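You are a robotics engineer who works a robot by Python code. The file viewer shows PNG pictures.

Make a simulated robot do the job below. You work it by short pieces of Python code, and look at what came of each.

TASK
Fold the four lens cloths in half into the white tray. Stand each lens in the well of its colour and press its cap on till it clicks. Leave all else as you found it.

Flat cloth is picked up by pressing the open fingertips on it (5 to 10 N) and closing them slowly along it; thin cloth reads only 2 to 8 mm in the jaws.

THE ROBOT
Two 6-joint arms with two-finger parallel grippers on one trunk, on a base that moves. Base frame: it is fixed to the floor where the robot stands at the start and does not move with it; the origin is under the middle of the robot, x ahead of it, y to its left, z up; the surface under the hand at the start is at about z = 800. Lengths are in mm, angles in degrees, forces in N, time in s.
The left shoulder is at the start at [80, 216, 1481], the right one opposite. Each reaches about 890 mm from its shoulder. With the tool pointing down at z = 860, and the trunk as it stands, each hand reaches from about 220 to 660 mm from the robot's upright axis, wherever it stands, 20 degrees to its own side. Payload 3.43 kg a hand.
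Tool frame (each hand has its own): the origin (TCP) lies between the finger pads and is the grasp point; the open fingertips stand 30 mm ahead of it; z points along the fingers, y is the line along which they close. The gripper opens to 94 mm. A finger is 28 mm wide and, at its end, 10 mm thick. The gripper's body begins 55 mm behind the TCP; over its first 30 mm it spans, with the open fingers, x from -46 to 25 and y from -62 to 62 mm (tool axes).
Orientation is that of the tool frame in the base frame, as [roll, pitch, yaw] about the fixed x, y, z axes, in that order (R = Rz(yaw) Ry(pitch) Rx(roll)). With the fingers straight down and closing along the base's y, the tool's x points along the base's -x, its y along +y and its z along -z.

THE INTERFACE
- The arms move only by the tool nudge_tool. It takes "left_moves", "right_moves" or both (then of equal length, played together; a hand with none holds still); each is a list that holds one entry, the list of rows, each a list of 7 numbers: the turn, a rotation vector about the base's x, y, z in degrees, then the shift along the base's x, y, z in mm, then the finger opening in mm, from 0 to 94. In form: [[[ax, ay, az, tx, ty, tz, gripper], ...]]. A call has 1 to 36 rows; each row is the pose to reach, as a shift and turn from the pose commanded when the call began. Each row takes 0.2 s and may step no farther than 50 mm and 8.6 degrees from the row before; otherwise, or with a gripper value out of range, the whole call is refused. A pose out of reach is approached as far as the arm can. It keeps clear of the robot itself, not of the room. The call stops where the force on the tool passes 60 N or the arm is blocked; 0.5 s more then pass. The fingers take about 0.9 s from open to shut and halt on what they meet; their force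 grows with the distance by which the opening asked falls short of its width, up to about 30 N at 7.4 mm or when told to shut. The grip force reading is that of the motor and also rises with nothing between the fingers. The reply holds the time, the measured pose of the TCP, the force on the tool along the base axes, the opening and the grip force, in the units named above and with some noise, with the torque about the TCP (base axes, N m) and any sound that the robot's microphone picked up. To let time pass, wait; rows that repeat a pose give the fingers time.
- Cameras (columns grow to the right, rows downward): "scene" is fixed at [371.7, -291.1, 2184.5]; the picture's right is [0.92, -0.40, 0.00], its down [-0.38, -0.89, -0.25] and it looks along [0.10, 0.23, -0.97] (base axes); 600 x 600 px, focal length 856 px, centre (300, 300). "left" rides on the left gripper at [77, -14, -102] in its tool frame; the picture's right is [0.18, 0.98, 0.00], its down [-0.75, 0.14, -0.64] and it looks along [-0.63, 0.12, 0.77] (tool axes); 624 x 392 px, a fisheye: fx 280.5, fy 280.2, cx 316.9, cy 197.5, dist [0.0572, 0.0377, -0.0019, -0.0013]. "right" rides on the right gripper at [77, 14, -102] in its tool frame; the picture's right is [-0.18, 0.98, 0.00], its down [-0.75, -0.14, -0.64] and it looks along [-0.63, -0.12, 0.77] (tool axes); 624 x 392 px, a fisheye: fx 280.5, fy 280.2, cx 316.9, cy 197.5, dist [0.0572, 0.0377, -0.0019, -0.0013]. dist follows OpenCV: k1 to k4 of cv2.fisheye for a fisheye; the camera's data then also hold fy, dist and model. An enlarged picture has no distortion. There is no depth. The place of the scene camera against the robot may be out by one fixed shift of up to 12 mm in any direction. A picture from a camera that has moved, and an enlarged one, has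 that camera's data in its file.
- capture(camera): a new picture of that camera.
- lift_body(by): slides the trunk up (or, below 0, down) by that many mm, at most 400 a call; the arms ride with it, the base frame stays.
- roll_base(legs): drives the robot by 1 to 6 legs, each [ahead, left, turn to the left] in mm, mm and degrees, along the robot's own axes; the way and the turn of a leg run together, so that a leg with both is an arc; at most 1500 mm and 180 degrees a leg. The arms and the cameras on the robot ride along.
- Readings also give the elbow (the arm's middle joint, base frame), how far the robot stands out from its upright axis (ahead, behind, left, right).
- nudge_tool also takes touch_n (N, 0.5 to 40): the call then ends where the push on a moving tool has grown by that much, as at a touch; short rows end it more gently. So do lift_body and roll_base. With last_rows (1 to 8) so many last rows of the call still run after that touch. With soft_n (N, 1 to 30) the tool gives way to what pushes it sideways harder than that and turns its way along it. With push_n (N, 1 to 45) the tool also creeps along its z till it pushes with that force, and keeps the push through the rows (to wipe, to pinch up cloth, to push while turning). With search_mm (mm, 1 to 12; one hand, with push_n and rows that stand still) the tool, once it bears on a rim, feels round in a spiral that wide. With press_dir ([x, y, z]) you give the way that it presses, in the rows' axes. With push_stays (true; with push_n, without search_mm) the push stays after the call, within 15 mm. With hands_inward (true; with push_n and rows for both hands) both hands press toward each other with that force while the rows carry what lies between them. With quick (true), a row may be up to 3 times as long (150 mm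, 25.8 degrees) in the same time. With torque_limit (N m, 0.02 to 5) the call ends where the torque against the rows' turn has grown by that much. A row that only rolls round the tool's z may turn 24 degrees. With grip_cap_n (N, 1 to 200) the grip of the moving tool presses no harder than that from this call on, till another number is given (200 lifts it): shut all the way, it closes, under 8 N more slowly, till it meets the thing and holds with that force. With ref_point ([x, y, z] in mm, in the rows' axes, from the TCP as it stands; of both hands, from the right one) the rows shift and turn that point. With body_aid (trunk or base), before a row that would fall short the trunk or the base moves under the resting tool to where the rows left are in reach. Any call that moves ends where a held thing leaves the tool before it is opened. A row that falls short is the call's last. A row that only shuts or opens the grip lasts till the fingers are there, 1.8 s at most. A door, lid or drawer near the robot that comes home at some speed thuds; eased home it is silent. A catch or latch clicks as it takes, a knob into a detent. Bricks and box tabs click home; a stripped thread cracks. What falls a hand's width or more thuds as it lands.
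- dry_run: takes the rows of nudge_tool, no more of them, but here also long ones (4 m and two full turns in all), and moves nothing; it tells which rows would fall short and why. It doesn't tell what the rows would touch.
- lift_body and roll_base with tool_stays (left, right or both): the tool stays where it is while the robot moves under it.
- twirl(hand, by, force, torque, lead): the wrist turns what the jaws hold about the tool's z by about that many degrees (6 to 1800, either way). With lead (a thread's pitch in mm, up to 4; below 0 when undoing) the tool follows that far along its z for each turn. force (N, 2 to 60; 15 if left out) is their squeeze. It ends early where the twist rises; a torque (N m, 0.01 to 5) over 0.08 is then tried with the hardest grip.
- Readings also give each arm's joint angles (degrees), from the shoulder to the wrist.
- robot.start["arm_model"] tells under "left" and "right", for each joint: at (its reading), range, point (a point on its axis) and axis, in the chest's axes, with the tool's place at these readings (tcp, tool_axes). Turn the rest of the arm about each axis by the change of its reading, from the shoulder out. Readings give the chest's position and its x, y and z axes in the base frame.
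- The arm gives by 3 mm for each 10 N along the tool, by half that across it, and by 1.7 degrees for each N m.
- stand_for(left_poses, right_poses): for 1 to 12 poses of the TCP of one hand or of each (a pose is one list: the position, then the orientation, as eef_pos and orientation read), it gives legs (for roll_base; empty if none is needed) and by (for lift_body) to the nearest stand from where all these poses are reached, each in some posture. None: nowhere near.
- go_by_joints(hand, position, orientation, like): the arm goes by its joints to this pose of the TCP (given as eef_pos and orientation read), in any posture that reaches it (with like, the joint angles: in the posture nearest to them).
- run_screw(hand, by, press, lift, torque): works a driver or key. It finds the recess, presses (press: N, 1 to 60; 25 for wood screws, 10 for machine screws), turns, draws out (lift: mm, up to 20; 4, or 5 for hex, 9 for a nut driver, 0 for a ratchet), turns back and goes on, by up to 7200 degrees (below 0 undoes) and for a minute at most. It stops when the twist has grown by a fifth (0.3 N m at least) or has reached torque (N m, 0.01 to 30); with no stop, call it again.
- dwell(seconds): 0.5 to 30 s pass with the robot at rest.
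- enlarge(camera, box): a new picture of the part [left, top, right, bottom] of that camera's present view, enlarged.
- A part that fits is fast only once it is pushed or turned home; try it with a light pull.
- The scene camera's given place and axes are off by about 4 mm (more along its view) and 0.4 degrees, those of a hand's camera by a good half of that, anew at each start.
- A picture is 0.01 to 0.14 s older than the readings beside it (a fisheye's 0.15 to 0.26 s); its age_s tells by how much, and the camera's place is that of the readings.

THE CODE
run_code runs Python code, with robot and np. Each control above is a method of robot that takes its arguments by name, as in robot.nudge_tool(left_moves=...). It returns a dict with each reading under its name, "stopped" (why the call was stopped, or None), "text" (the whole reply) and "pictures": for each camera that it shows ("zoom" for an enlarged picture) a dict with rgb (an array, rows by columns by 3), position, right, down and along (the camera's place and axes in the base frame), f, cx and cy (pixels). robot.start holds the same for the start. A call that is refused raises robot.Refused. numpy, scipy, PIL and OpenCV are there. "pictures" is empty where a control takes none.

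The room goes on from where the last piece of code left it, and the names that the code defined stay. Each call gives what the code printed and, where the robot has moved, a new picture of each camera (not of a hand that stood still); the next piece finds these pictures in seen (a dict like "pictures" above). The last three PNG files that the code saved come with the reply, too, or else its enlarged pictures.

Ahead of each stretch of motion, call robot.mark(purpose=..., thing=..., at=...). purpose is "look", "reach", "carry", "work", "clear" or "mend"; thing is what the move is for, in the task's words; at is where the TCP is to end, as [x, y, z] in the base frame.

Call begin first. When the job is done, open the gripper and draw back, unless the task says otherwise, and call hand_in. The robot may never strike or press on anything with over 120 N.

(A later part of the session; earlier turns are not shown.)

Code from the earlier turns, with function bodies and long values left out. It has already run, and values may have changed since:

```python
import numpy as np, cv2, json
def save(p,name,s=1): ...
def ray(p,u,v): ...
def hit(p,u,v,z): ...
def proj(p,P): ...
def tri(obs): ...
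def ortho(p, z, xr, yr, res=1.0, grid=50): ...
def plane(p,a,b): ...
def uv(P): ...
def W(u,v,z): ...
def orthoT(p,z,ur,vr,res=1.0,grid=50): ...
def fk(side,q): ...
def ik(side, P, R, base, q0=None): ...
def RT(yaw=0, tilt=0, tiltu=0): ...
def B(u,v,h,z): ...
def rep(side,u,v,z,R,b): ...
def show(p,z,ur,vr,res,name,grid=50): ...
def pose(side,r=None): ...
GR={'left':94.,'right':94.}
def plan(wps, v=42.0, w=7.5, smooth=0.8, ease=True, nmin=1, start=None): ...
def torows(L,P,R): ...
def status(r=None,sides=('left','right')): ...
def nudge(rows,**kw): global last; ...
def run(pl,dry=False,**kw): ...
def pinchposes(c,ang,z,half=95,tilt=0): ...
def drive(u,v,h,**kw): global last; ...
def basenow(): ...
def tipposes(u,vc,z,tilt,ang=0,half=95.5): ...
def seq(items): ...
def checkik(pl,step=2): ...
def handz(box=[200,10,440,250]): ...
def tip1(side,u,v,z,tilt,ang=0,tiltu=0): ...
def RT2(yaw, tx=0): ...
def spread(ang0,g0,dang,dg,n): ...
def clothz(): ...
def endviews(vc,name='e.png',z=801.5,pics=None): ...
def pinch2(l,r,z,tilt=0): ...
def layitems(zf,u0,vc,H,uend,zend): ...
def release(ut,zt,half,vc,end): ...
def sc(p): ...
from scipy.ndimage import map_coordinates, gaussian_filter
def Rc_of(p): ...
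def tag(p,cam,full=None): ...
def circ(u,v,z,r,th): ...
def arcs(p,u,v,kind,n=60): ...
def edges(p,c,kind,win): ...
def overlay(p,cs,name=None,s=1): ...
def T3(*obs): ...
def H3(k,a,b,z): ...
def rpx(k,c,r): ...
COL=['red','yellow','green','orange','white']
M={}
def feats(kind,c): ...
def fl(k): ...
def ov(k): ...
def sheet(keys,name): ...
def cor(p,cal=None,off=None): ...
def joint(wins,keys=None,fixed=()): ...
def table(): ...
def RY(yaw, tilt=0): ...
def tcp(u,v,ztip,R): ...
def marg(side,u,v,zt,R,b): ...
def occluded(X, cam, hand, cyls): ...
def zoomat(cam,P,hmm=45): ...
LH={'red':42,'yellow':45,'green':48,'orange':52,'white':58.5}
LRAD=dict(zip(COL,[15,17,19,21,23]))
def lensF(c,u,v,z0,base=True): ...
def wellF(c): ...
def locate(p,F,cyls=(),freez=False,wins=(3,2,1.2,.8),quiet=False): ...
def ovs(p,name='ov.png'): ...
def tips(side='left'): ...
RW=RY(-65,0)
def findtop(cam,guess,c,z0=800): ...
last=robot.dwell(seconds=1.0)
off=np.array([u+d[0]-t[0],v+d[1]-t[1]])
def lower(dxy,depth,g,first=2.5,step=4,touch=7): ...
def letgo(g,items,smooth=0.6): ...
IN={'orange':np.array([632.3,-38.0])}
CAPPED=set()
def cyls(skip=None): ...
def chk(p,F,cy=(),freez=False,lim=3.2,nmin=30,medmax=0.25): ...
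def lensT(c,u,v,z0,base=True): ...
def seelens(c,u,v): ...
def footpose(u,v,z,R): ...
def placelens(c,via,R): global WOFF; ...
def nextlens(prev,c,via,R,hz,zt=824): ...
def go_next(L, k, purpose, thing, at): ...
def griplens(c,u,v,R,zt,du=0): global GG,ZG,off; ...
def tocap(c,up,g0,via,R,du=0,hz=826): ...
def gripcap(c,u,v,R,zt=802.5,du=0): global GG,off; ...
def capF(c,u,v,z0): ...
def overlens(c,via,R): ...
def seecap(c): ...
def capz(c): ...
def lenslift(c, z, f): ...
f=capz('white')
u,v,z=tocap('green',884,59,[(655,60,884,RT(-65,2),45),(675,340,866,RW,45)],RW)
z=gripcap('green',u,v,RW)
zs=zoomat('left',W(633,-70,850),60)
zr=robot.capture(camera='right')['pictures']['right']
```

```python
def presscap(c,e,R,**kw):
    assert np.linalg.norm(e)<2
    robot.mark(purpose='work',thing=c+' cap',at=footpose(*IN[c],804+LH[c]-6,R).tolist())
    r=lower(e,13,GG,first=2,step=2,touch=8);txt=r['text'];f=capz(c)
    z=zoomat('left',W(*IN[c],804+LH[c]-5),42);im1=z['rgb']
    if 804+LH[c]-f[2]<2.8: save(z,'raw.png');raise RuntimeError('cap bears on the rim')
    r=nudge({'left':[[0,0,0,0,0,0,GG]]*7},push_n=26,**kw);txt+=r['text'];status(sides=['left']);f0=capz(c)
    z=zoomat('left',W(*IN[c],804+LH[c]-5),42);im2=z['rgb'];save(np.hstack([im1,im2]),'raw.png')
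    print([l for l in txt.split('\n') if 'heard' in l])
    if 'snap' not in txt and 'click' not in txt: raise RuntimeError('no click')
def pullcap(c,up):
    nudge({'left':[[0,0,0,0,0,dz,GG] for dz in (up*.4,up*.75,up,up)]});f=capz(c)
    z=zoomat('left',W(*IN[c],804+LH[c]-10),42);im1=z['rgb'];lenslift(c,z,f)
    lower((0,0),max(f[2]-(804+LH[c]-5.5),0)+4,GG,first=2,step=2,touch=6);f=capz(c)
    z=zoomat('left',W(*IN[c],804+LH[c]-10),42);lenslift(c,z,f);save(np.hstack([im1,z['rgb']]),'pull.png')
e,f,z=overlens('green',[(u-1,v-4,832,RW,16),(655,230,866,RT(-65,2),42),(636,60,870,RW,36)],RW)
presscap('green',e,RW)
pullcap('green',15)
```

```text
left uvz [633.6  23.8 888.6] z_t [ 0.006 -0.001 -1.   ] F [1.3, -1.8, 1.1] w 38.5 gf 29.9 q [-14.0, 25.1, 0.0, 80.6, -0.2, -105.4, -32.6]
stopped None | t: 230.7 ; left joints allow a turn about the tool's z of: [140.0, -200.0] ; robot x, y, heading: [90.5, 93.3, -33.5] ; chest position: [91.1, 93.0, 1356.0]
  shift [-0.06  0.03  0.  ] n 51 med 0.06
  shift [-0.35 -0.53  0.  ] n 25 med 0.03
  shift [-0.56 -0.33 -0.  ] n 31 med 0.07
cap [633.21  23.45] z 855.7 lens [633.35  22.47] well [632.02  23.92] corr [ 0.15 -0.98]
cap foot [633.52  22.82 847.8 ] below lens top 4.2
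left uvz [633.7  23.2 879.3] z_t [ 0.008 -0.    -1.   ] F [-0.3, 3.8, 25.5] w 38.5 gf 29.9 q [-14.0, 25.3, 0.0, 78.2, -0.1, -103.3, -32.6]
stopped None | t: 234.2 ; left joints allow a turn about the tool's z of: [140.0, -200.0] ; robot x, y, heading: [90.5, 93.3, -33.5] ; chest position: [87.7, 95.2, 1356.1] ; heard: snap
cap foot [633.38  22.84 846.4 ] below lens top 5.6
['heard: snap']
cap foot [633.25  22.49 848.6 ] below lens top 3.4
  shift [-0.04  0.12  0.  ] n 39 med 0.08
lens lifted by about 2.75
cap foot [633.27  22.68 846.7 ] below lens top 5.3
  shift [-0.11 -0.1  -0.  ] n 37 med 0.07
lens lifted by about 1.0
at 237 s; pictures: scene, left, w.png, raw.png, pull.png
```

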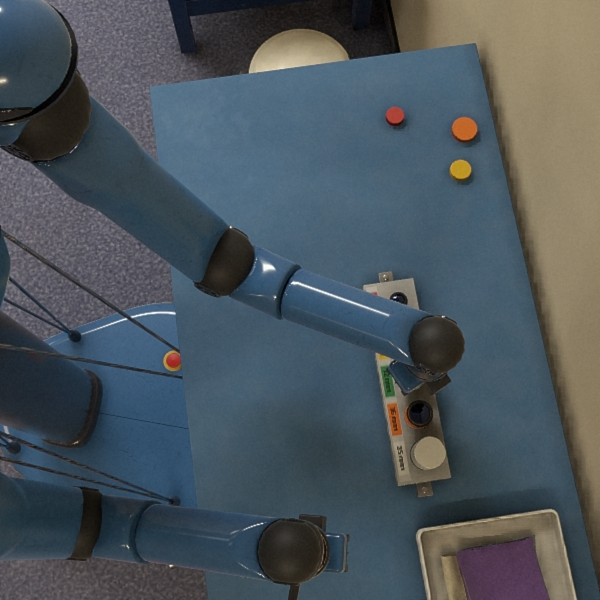

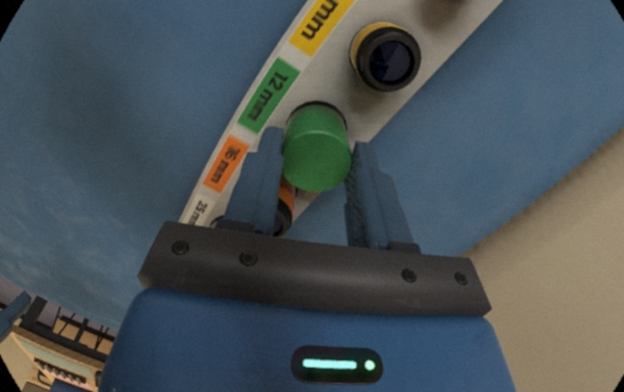

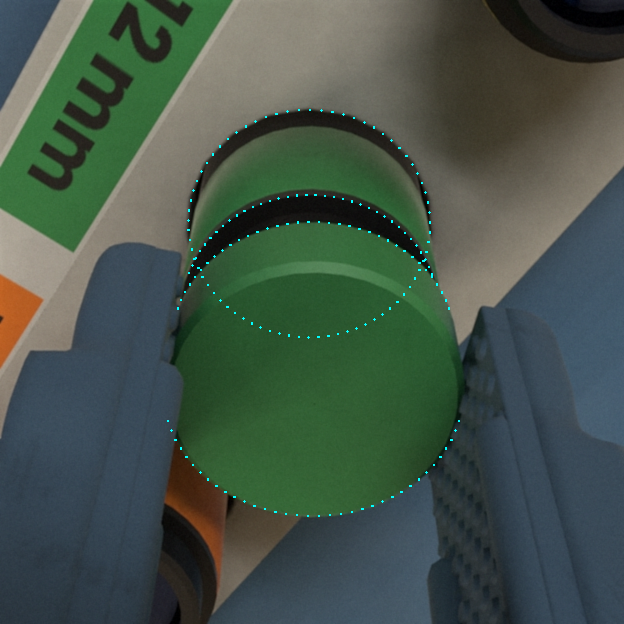

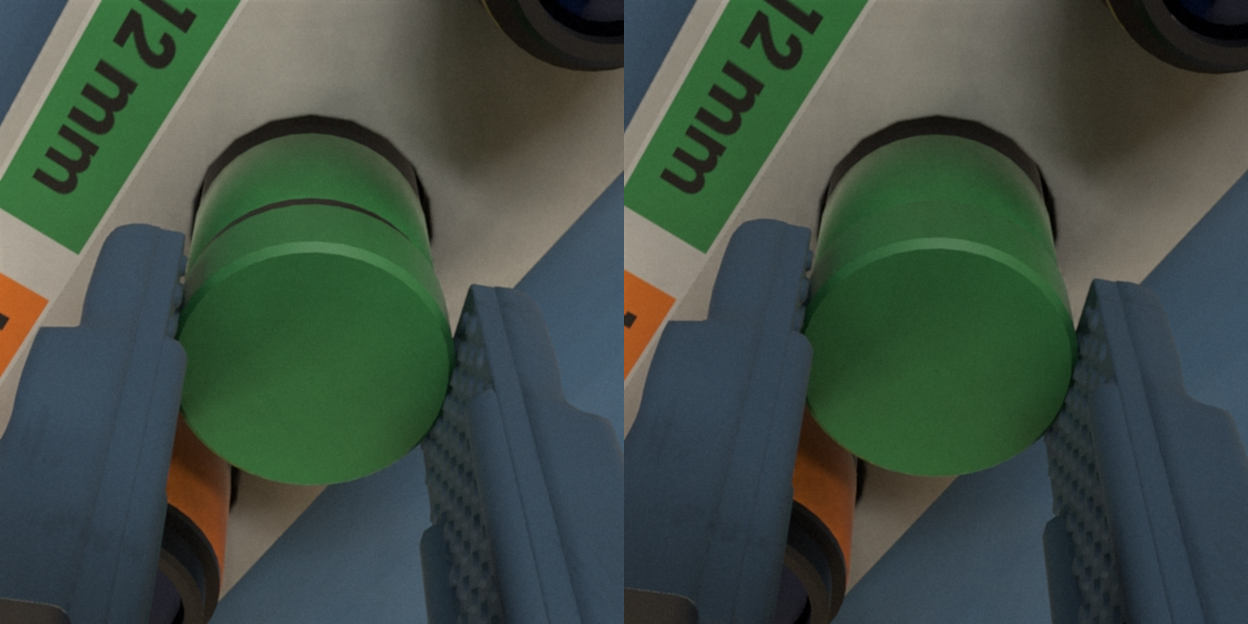

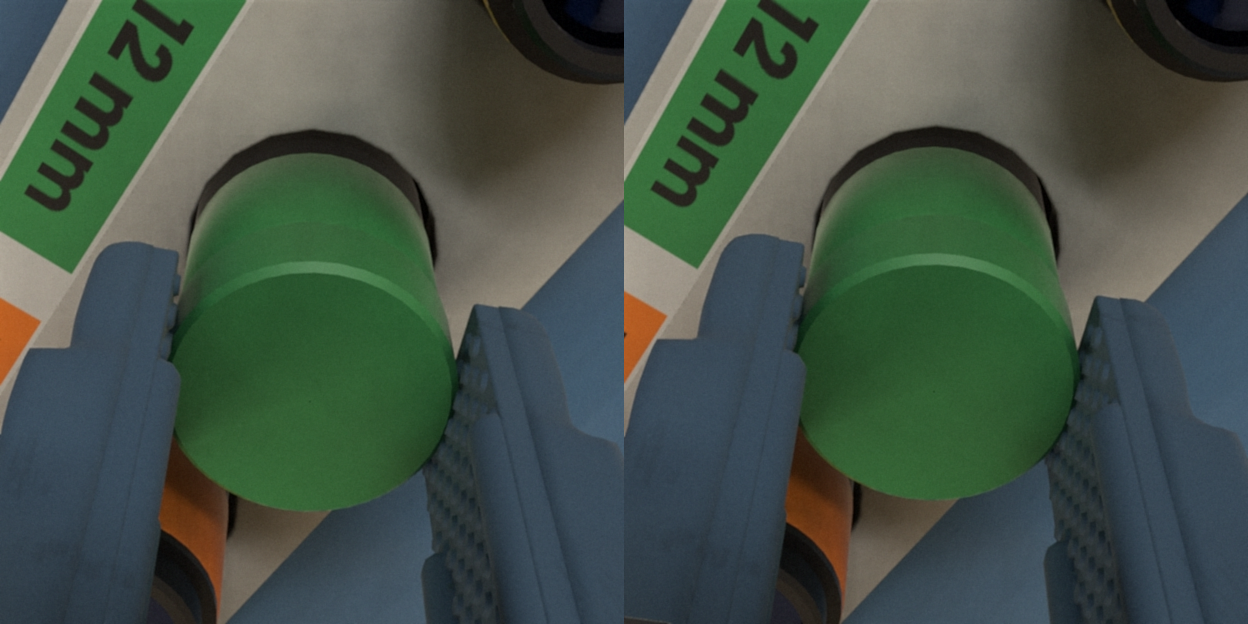

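```python
CAPPED.add('green')
def seecap(c):
    wu,wv=IN[c];top=804+LH[c]
    P,Rm=pose('left');f=uv(P+Rm@off)
    z=zoomat('left',W(wu,wv,top-5),42);d=chk(z,capF(c,*f));C=f[:2]+d[:2]
    cy=cyls(c)+[(C[0],C[1],LRAD[c]+.8,f[2],f[2]+12)]
    zc=dict(z);a=z['rgb'].astype(float);ch=(a.max(2)-a.min(2))/12;zc['sm']=gaussian_filter(np.stack([ch]*3,-1),(1,1,0))
    dl=chk(zc,[lensF(c,wu,wv,804)[1]],cy,nmin=12);Lp=IN[c]+dl[:2]
    dw=locate(z,wellF(c),cy+[(Lp[0],Lp[1],LRAD[c]-.8,804,top-7)],wins=(1.2,.8,.6))
    print('cap',C.round(2),'z',f[2].round(1),'lens',Lp.round(2),'well',(np.array([M['w'+c+'u'],M['w'+c+'v']])+dw[:2]).round(2),'corr',(Lp-C).round(2));ovs(z,'w.png')
    return Lp-C,f,z
u,v,z=tocap('red',872,51,[(655,180,868,RT(-65,2),45),(686,420,858,RW,45)],RW);print(u,v)
u,v=u-.3,v-.8
z=gripcap('red',u,v,RW);ovs(z,'g.png')
e,f,z=overlens('red',[(u-1,v-4,830,RW,16),(660,300,858,RT(-65,1),42),(637,180,862,RW,34)],RW)
presscap('red',e,RW)
pullcap('red',15)
```

```text
left uvz [690.5 489.7 855.1] z_t [ 0.     0.004 -1.   ] F [0.8, -2.7, 0.6] w 48.5 gf 0.1 q [40.4, 27.8, 0.0, 70.3, -0.2, -98.0, -87.2]
stopped None | t: 240.6 ; left joints allow a turn about the tool's z of: [80.0, -260.0] ; robot x, y, heading: [90.5, 93.3, -33.5] ; chest position: [91.1, 93.2, 1356.0]
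  shift [-0.17  2.24 -0.  ] n 60 med 0.15
689.6586384236032 491.9146538763706
  shift [ 1.14  0.23 -0.  ] n 60 med 0.03
left uvz [688.9 490.9 832.7] z_t [-0.003 -0.005 -1.   ] F [0.9, -1.8, 1.0] w 30.8 gf 30.0 q [40.8, 27.8, 0.0, 66.1, 0.2, -94.2, -87.5]
stopped None | t: 242.6 ; left joints allow a turn about the tool's z of: [80.0, -260.0] ; robot x, y, heading: [90.5, 93.3, -33.5] ; chest position: [91.1, 93.2, 1356.0]
tips [688.8 490.8 802.7]
  shift [-1.18 -0.46  0.  ] n 50 med 0.04
cap foot in tool [ 0.17 -0.61 32.7 ]
left uvz [634.1 147.7 882.7] z_t [ 0.002  0.005 -1.   ] F [0.9, -0.3, 1.1] w 30.8 gf 29.8 q [-0.6, 16.5, 0.0, 92.6, -0.3, -109.1, -46.1]
stopped None | t: 246.0 ; left joints allow a turn about the tool's z of: [120.0, -210.0] ; robot x, y, heading: [90.5, 93.3, -33.5] ; chest position: [91.1, 93.0, 1356.0]
  shift [-0.04  0.04  0.  ] n 49 med 0.05
  shift [-0.1   0.64  0.  ] n 26 med 0.0
  shift [ 0.09 -0.07 -0.  ] n 28 med 0.08
cap [633.46 147.83] z 850.0 lens [632.71 148.69] well [632.58 148.06] corr [-0.75  0.86]
cap foot [632.83 148.55 841.49] below lens top 4.51
left uvz [633.2 148.4 867.4] z_t [ 0.01   0.003 -1.   ] F [1.4, -0.8, 21.1] w 30.8 gf 29.8 q [-0.5, 15.8, 0.0, 90.5, -0.3, -105.9, -46.3]
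stopped None | t: 250.2 ; left joints allow a turn about the tool's z of: [120.0, -210.0] ; robot x, y, heading: [90.5, 93.3, -33.5] ; chest position: [88.2, 93.7, 1356.0] ; heard: snap
cap foot [632.87 148.42 834.69] below lens top 11.31
['heard: snap']
cap foot [632.3 148.4 840.4] below lens top 5.6
  shift [ 1.55 -1.7   0.  ] n 25 med 0.09
lens lifted by about 0.5
cap foot [632.47 148.55 836.4 ] below lens top 9.6
  shift [ 1.51 -1.65  0.  ] n 25 med 0.12
lens lifted by about 3.75
at 252 s; pictures: scene, left, w.png, raw.png, pull.png
```

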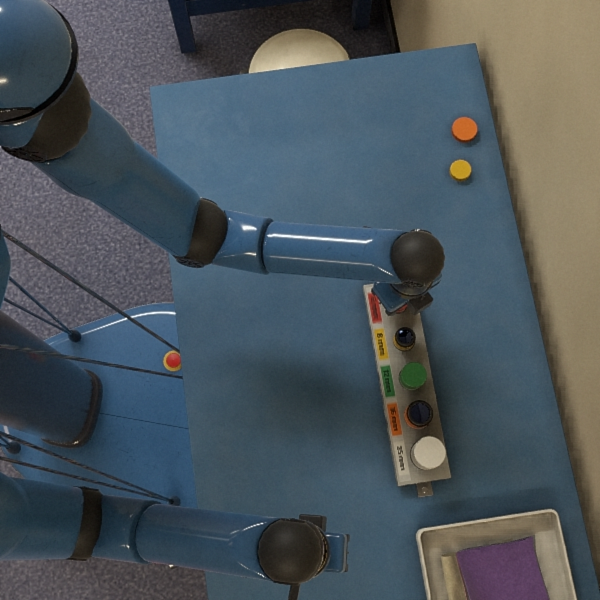

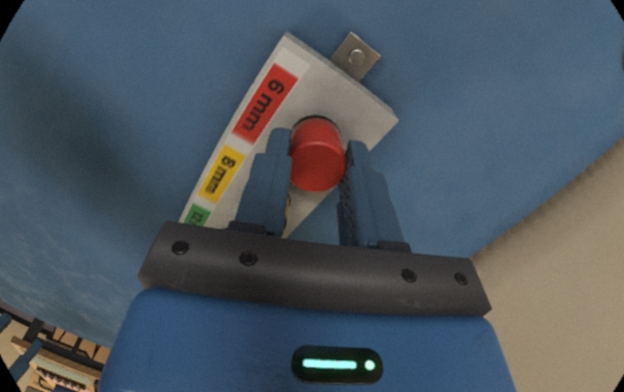

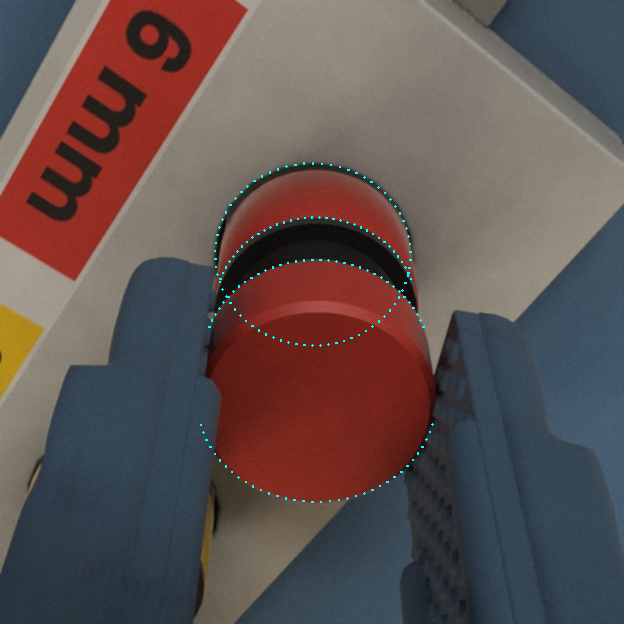

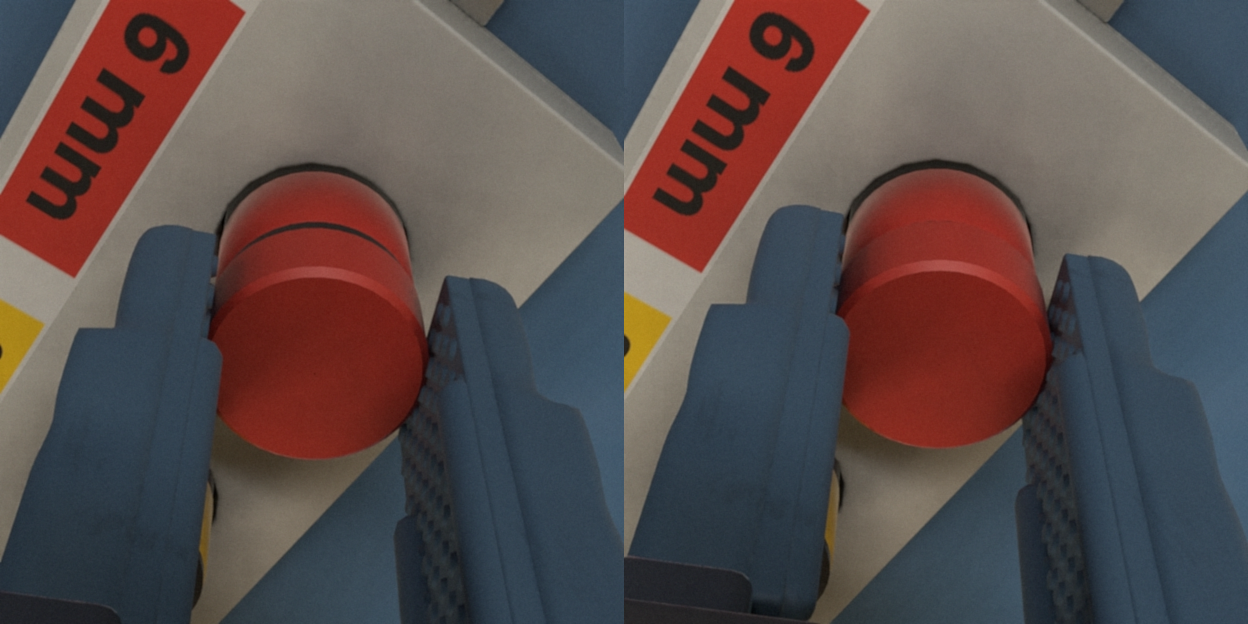

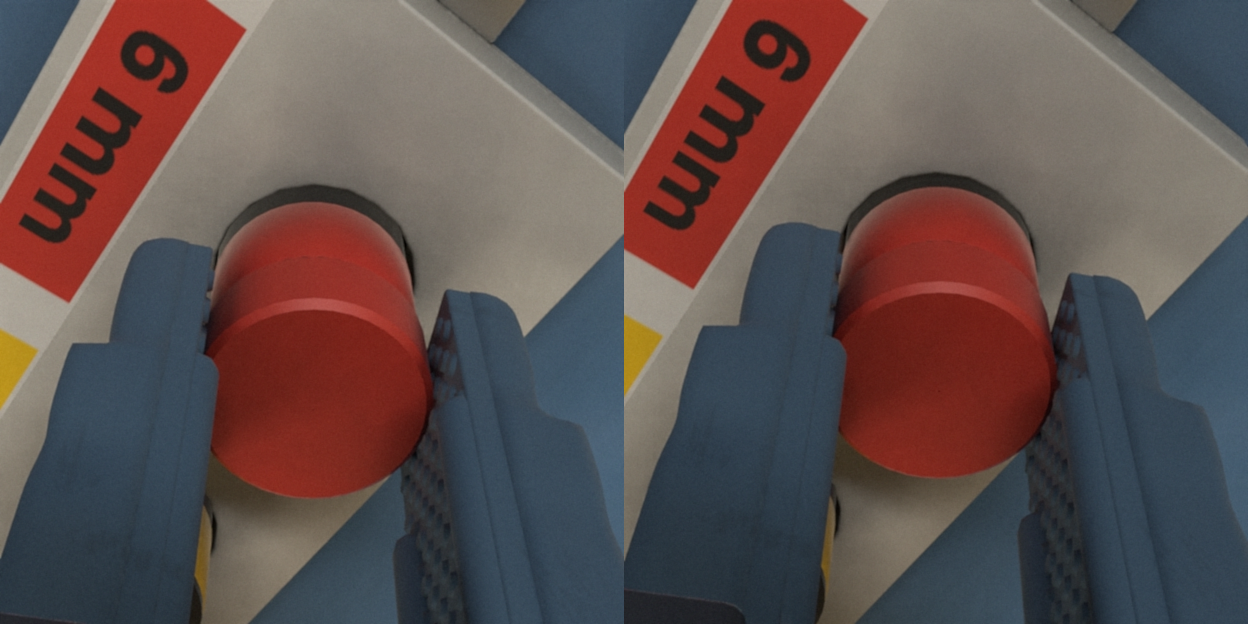

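```python
lower((0,0),4.5,GG,first=2,step=2,touch=6);capz('red');print(last['stopped'])
CAPPED.add('red')
Ry=RY(-30,0)
u,v,z=tocap('yellow',864,43,[(720,270,864,RY(-45,0),42)],Ry);print(u,v)
u,v=u-.4,v-.6
z=gripcap('yellow',u,v,Ry);ovs(z,'g.png')
zs=zoomat('left',W(633,24,850),150);save(zs,'side.png')
e,f,z=overlens('yellow',[(u-3,v-3,830,Ry,16),(700,220,862,RY(-50,0),42),(642,105,866,RW,34)],RW)
```

```text
cap foot [632.68 148.77 834.69] below lens top 11.31
None
left uvz [784.7 371.9 853.2] z_t [-0.002 -0.001 -1.   ] F [0.2, -2.4, 1.5] w 52.7 gf 0.1 q [26.1, 41.3, 0.0, 46.4, 0.1, -87.8, -38.0]
stopped None | t: 256.8 ; left joints allow a turn about the tool's z of: [130.0, -210.0] ; robot x, y, heading: [90.5, 93.3, -33.5] ; chest position: [91.2, 93.0, 1356.0]
  shift [ 0.96  1.64 -0.  ] n 60 med 0.1
785.1934361228459 373.0842123167577
  shift [-0.06  0.63 -0.  ] n 58 med 0.11
left uvz [784.4 372.2 832.9] z_t [ 0.002 -0.001 -1.   ] F [1.0, -2.1, -0.6] w 34.6 gf 30.2 q [26.2, 42.2, 0.0, 41.0, 0.1, -83.1, -37.7]
stopped None | t: 258.7 ; left joints allow a turn about the tool's z of: [130.0, -210.0] ; robot x, y, heading: [90.5, 93.3, -33.5] ; chest position: [91.1, 93.0, 1356.0]
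tips [784.4 372.2 802.9]
  shift [-0.08 -1.18  0.  ] n 51 med 0.04
cap foot in tool [-0.67 -0.61 32.9 ]
Traceback (most recent call last):
  File "code86", line 8, in <module>
    zs=zoomat('left',W(633,24,850),150);save(zs,'side.png')
  File "code58", line 20, in zoomat
    z=robot.enlarge(camera=cam,box=[int(c[0]-h),int(c[1]-h),int(c[0]+h),int(c[1]+h)])['pictures']['zoom']
      ~~~~~~~~~~~~~^^^^^^^^^^^^^^^^^^^^^^^^^^^^^^^^^^^^^^^^^^^^^^^^^^^^^^^^^^^^^^^^^^
Refused: -237 is not a number from 0 to 624
at 259 s; pictures: scene, left, g.png
```

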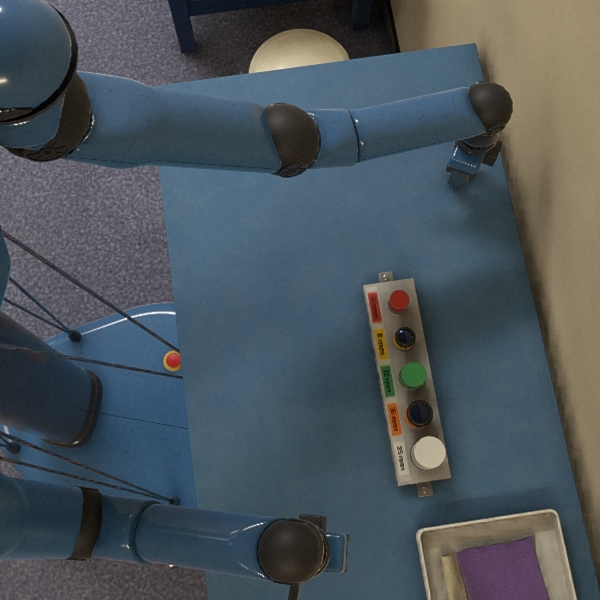

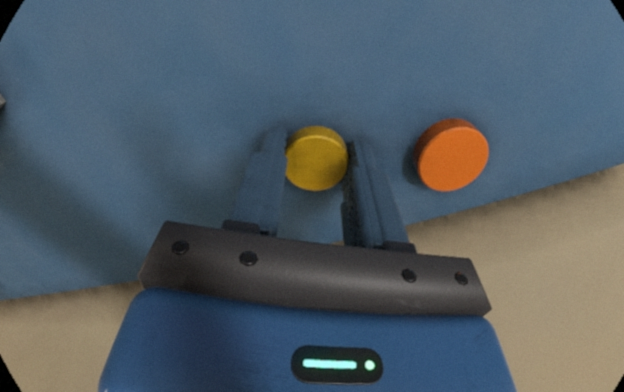

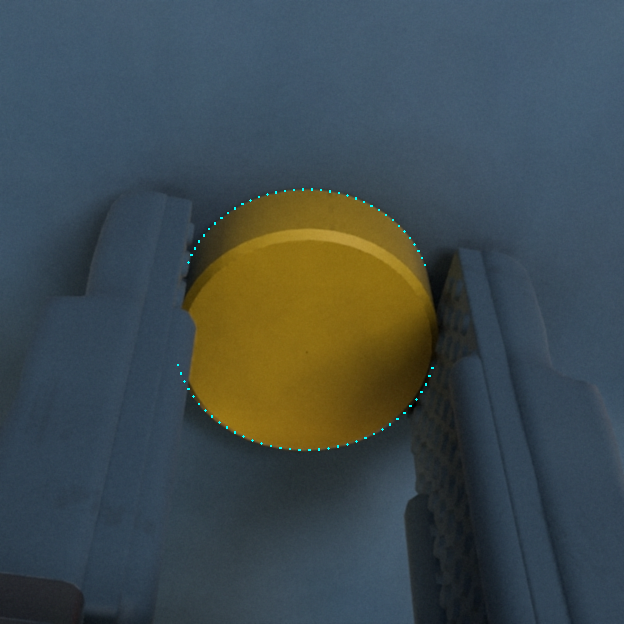

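```python
e,f,z=overlens('yellow',[(u-3,v-3,830,Ry,16),(705,225,864,RY(-50,0),42),(644,105,868,RW,34)],RW)
presscap('yellow',e,RW)
def pullcap(c,up):
    zs=pose('left')[0][2]
    nudge({'left':[[0,0,0,0,0,dz,GG] for dz in (up*.4,up*.75,up,up)]});rise=pose('left')[0][2]-zs;print('rise',round(rise,1))
    z=zoomat('left',W(*IN[c],804+LH[c]-10),42);im1=z['rgb']
    lower((0,0),max(rise,0)+3.5,GG,first=2,step=2,touch=6);print('back to',round(pose('left')[0][2]-zs,1),last['left_wrist_force'],bool(last['stopped']))
    z=zoomat('left',W(*IN[c],804+LH[c]-10),42);save(np.hstack([im1,z['rgb']]),'pull.png')
pullcap('yellow',15)
```

```text
left uvz [633.2  86.4 884.6] z_t [ 0.003  0.001 -1.   ] F [1.6, -0.9, 0.5] w 34.6 gf 30.2 q [-7.6, 20.0, 0.0, 87.8, -0.1, -107.6, -39.2]
stopped None | t: 262.0 ; left joints allow a turn about the tool's z of: [130.0, -210.0] ; robot x, y, heading: [90.5, 93.3, -33.5] ; chest position: [91.1, 93.0, 1356.0]
  shift [ 0.08 -0.49  0.  ] n 51 med 0.07
  shift [-0.21  0.39 -0.  ] n 27 med 0.01
  shift [ 0.19 -0.67 -0.  ] n 26 med 0.08
cap [633.11  85.13] z 851.7 lens [632.69  86.29] well [632.75  85.56] corr [-0.42  1.16]
cap foot [632.67  86.97 843.6 ] below lens top 4.4
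left uvz [632.5  87.4 871.7] z_t [ 0.012 -0.004 -1.   ] F [0.0, -0.7, 24.5] w 34.6 gf 30.2 q [-7.4, 19.5, 0.0, 85.8, 0.0, -104.8, -39.5]
stopped None | t: 265.6 ; left joints allow a turn about the tool's z of: [130.0, -210.0] ; robot x, y, heading: [90.5, 93.3, -33.5] ; chest position: [88.0, 94.1, 1356.1] ; heard: snap
cap foot [632.64  86.39 838.8 ] below lens top 9.2
['heard: snap']
rise 4.1
back to 0.2 [0.6, -1.8, 1.6] True
at 268 s; pictures: scene, left, w.png, raw.png, pull.png
```

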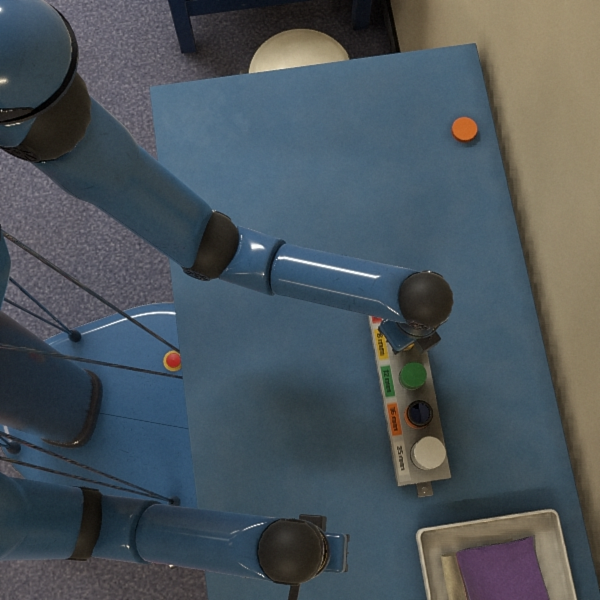

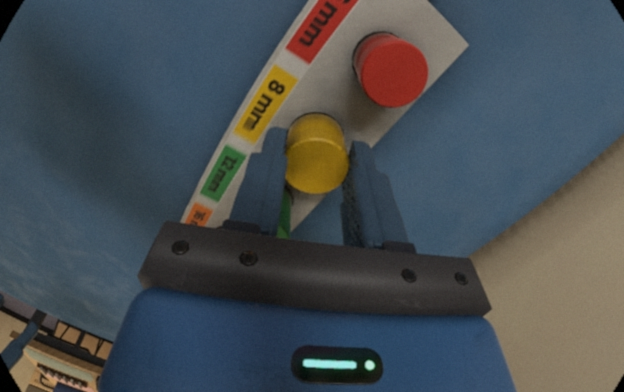

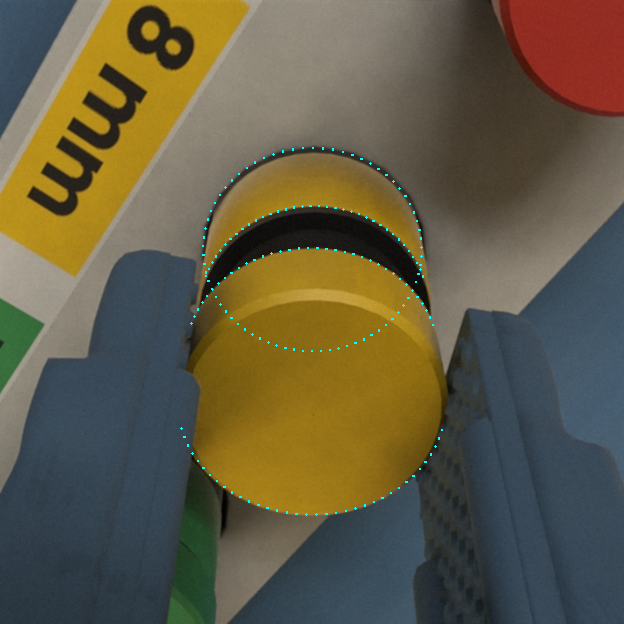

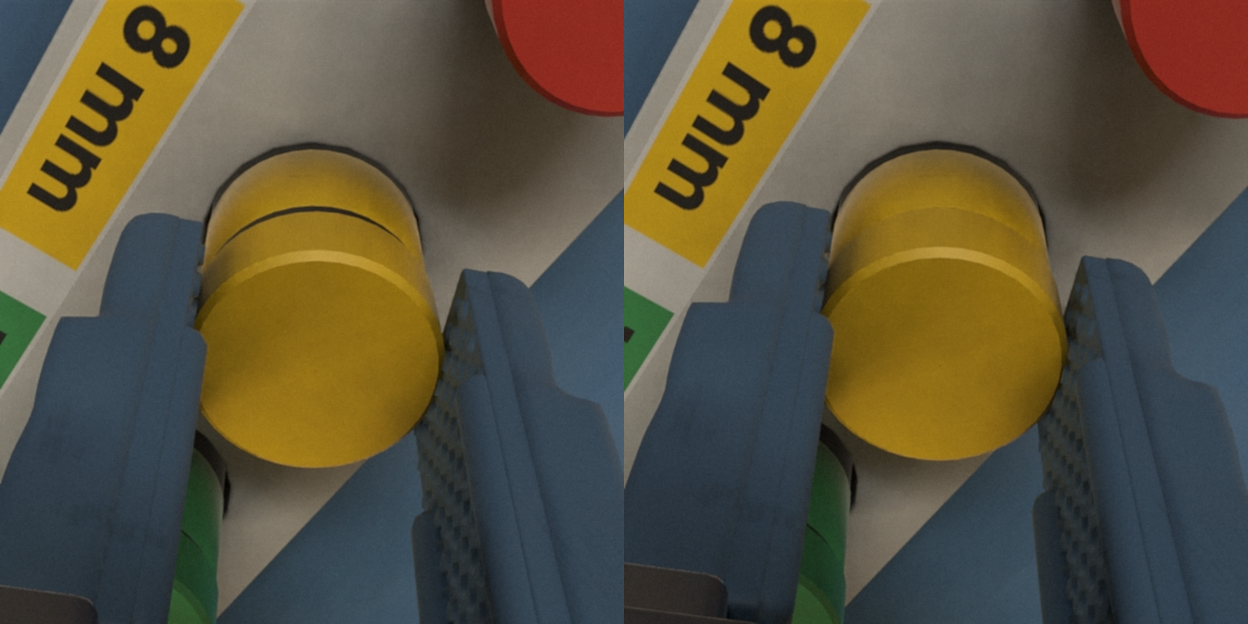

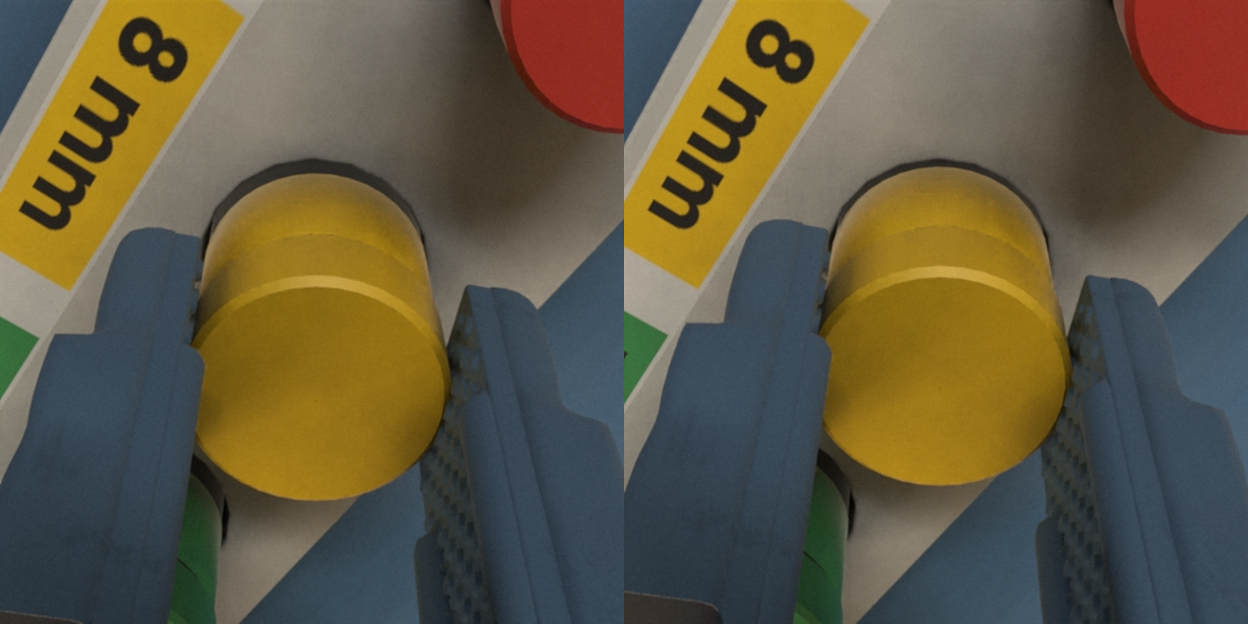

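```python
CAPPED.add('yellow')
Ro=RY(5,10);Row=RY(-65,10)
print(marg('left',807,446,804,Ro,basenow())[:2])
u,v,z=tocap('orange',870,47,[(720,270,868,RY(-30,6),42)],Ro,du=0.7);print(u,v)
u,v=u-.4,v-.8
z=gripcap('orange',u,v,Ro,804.2,0.7);ovs(z,'g.png')
e,f,z=overlens('orange',[(u-3,v-3,830,Ro,16),(715,200,870,RY(-35,10),42),(648,-10,876,RY(-63,10),38)],Row)
```

```text
(np.float64(3.110693363495227e-12), array([ 33.49349585,  41.46401042,   0.        ,  41.81518826,
         1.80064677, -73.45652902, -10.35695463]))
left uvz [801.8 446.4 855. ] z_t [ 0.173  0.013 -0.985] F [-0.3, -0.8, 1.7] w 60.6 gf 0.0 q [33.4, 40.2, 0.0, 48.2, 1.9, -78.6, -10.0]
stopped None | t: 272.1 ; left joints allow a turn about the tool's z of: [160.0, -180.0] ; robot x, y, heading: [90.5, 93.3, -33.5] ; chest position: [91.2, 93.2, 1356.0]
  shift [ 1.13  1.46 -0.  ] n 60 med 0.15
807.330484724368 447.55355086839387
  shift [-0.44  0.84 -0.  ] n 47 med 0.09
left uvz [802.6 446.3 834.3] z_t [ 0.172  0.011 -0.985] F [0.0, -0.9, 1.7] w 42.7 gf 29.9 q [33.4, 41.7, 0.0, 41.6, 2.0, -73.6, -10.7]
stopped None | t: 274.0 ; left joints allow a turn about the tool's z of: [160.0, -180.0] ; robot x, y, heading: [90.5, 93.3, -33.5] ; chest position: [91.0, 93.1, 1356.0]
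tips [807.8 446.7 804.7]
  shift [ 0.59 -0.55 -0.  ] n 52 med 0.1
cap foot in tool [ 1.11 -0.42 34.63]
left uvz [630.3 -34.  894.4] z_t [ 0.079 -0.157 -0.984] F [1.0, -1.4, 1.2] w 42.7 gf 29.7 q [-17.6, 25.0, 0.0, 81.2, 4.6, -97.2, -28.1]
stopped None | t: 278.1 ; left joints allow a turn about the tool's z of: [140.0, -200.0] ; robot x, y, heading: [90.5, 93.3, -33.5] ; chest position: [91.1, 93.0, 1356.0]
  shift [ 0.14 -0.53  0.  ] n 52 med 0.07
  shift [ 0.54 -0.99  0.  ] n 30 med 0.01
  shift [ 0.85 -1.04  0.  ] n 29 med 0.11
cap [632.31 -39.17] z 860.1 lens [632.84 -38.99] well [633.47 -38.55] corr [0.53 0.19]
at 278 s; pictures: scene, left, g.png, w.png
```

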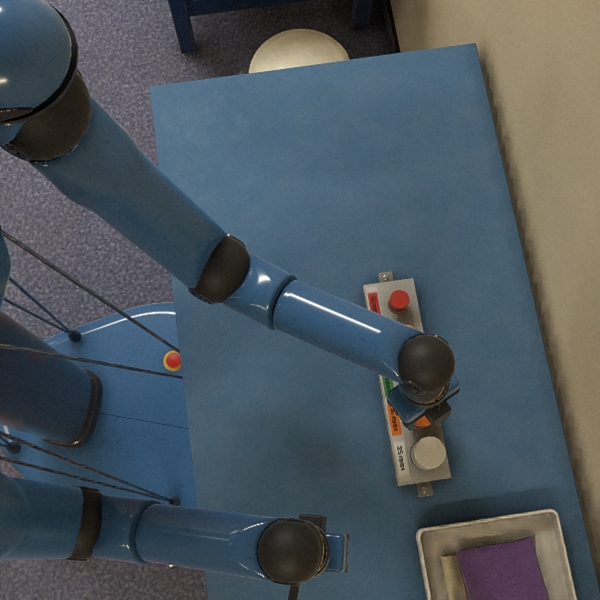

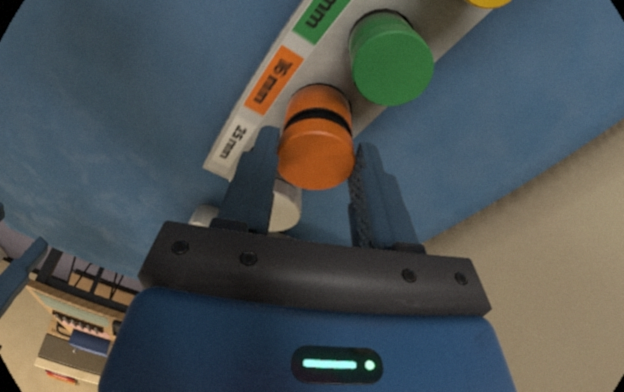

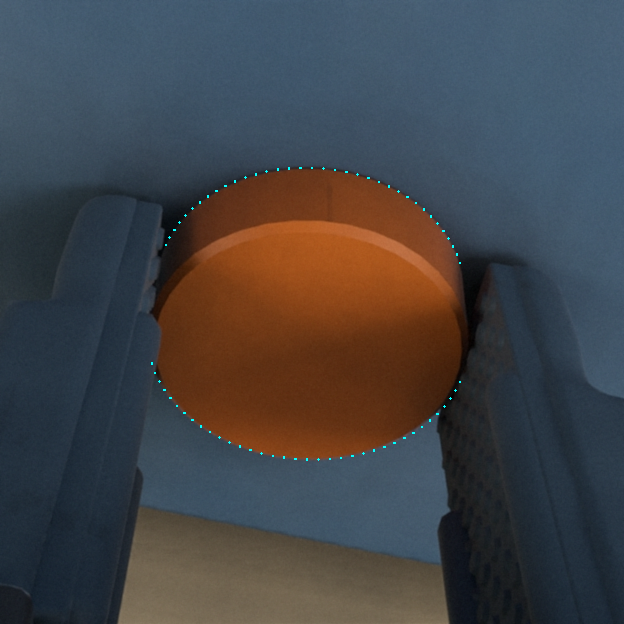

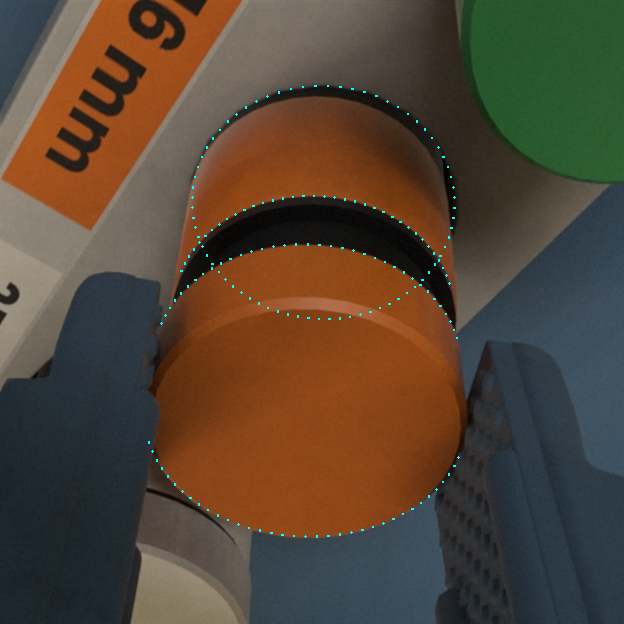

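```python
c='orange'
robot.mark(purpose='work',thing='orange cap',at=footpose(*IN[c],804+LH[c]-6,Row).tolist())
r=lower(e,13,GG,first=2,step=2,touch=8);txt=r['text'];f=capz(c)
im1=zoomat('left',W(*IN[c],851),42)['rgb'];save(im1,'raw.png')
assert 804+LH[c]-f[2]>2.8
try: r=nudge({'left':[[0,0,0,0,0,0,GG]]*7},push_n=26,press_dir=[0,0,-1])
except robot.Refused as ex:
    print('refused',ex);r=nudge({'left':[[0,0,0,0,0,-dz,GG] for dz in (3,6,9,12,13,13)]})
txt+=r['text'];status(sides=['left']);capz(c)
im2=zoomat('left',W(*IN[c],851),42)['rgb'];save(np.hstack([im1,im2]),'raw.png')
print([l for l in txt.split('\n') if 'heard' in l])
assert 'snap' in txt or 'click' in txt
pullcap(c,16)
```

```text
cap foot [632.43 -37.84 851.81] below lens top 4.19
left uvz [630.5 -33.8 880.3] z_t [ 0.088 -0.166 -0.982] F [-2.0, 0.6, 24.0] w 42.9 gf 30.0 q [-17.4, 24.6, 0.0, 78.9, 4.8, -93.9, -28.6]
stopped None | t: 281.9 ; left joints allow a turn about the tool's z of: [140.0, -200.0] ; robot x, y, heading: [90.5, 93.3, -33.5] ; chest position: [88.1, 94.8, 1356.1] ; heard: snap
cap foot [632.73 -38.69 846.08] below lens top 9.92
['heard: snap']
rise 4.6
back to 0.3 [0.5, -1.4, 0.1] True
at 284 s; pictures: scene, left, raw.png, pull.png
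```

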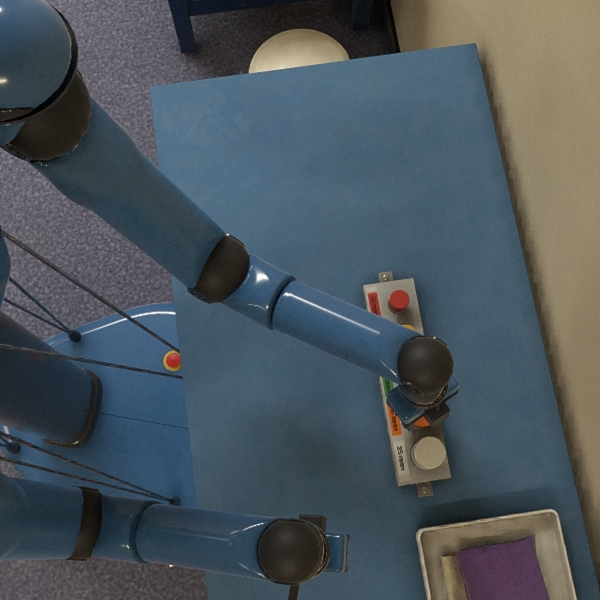

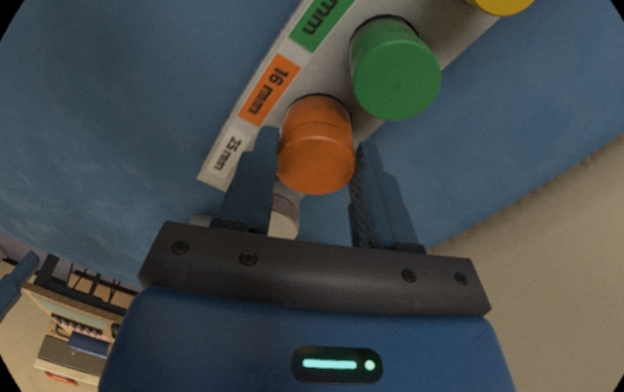

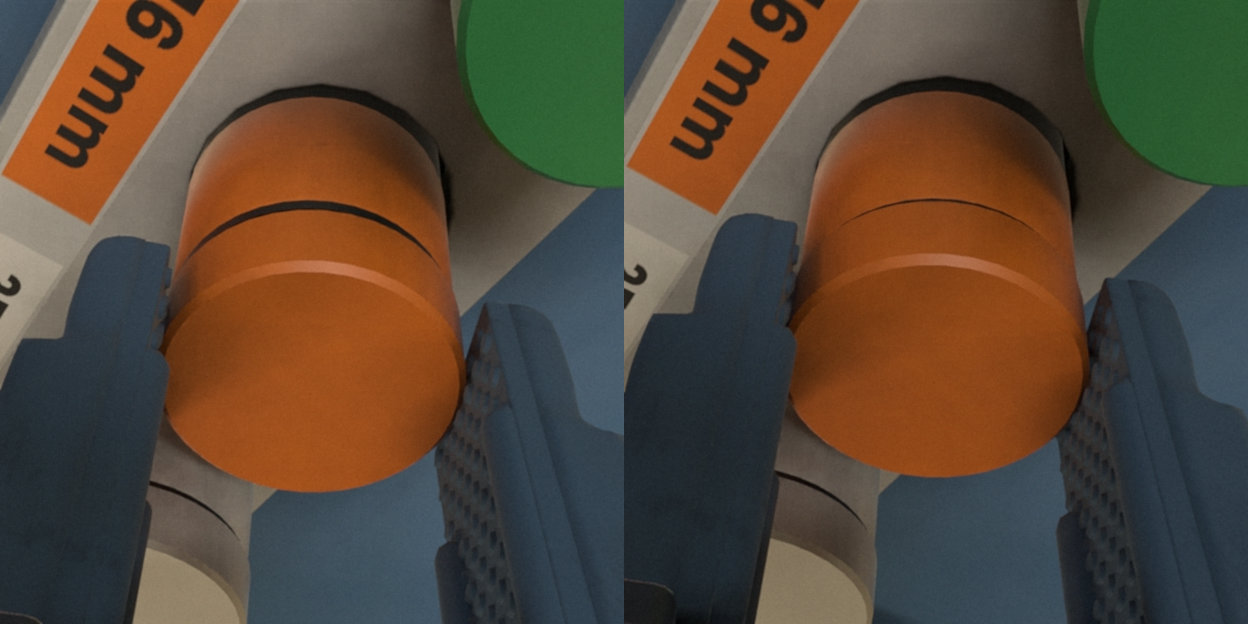

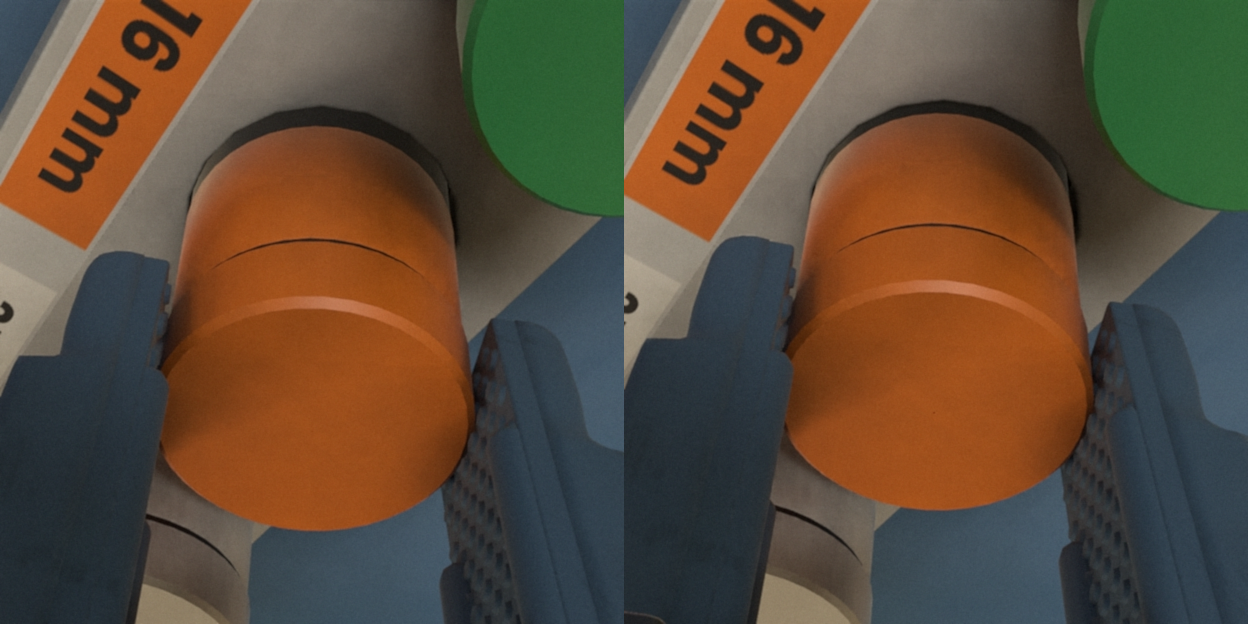

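```python
CAPPED.add('orange')
t=tips();Rp=pose('left')[1];Re=RT(-60,16)
robot.mark(purpose='clear',thing='orange cap',at=tcp(490,110,915,Re).tolist())
st={'left':(*pose('left'),55.),'right':(*pose('right'),GR['right'])};Pr,Rr=pose('right')
pl=plan({'left':[(tcp(t[0],t[1],892,Rp),Rp,56,20),(tcp(490,110,915,Re),Re,94,38)],'right':[(Pr,Rr,GR['right']),(Pr,Rr,94)]},smooth=0.6,start=st);checkik(pl)
run({s:[st[s]]+pl[s] for s in pl});status()
zl=zoomat('left',W(633,24,845),170);save(zl,'a.png',1.5)
zs=tag(robot.enlarge(camera='scene',box=[320,270,540,490])['pictures']['zoom'],'scene')
for c in COL: print(c,end='');locate(zs,[([M['w'+c+'u'],M['w'+c+'v'],804+LH[c]-7+11,LRAD[c]+.8],'back')],wins=(2,1.2,.8))
ovs(zs,'b.png')
zt=robot.enlarge(camera='right',box=[0,0,230,230])['pictures']['zoom'];save(zt,'c.png',1.5)
```

```text
left uvz [482.4 110.  943.5] z_t [ 0.273 -0.001 -0.962] F [1.4, -3.1, -0.4] w 92.7 gf 0.0 q [-21.5, -5.4, 0.0, 129.9, -10.8, -111.8, -25.2]
right uvz [ 447.8 -215.3  929.1] z_t [ 0.2   -0.045 -0.979] F [-1.8, -1.1, 0.4] w 91.6 gf 0.0 q [-3.3, 3.1, 0.0, 118.3, 0.6, -109.6, -92.6]
stopped None | t: 287.9 ; left joints allow a turn about the tool's z of: [140.0, -190.0] ; right joints allow a turn about the tool's z of: [260.0, -80.0] ; robot x, y, heading: [90.5, 93.3, -33.5] ; chest position: [90.9, 93.2, 1356.0]
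red  shift [0.51 0.26 0.  ] n 30 med 0.02
yellow  shift [-0.03  1.01 -0.  ] n 30 med 0.13
green  shift [ 0.55 -0.87  0.  ] n 30 med 0.07
orange  shift [-0.35  0.23  0.  ] n 30 med 0.13
white  shift [ 0.99 -0.3   0.  ] n 29 med 0.14
at 288 s; pictures: scene, right, left, a.png, b.png, c.png
```

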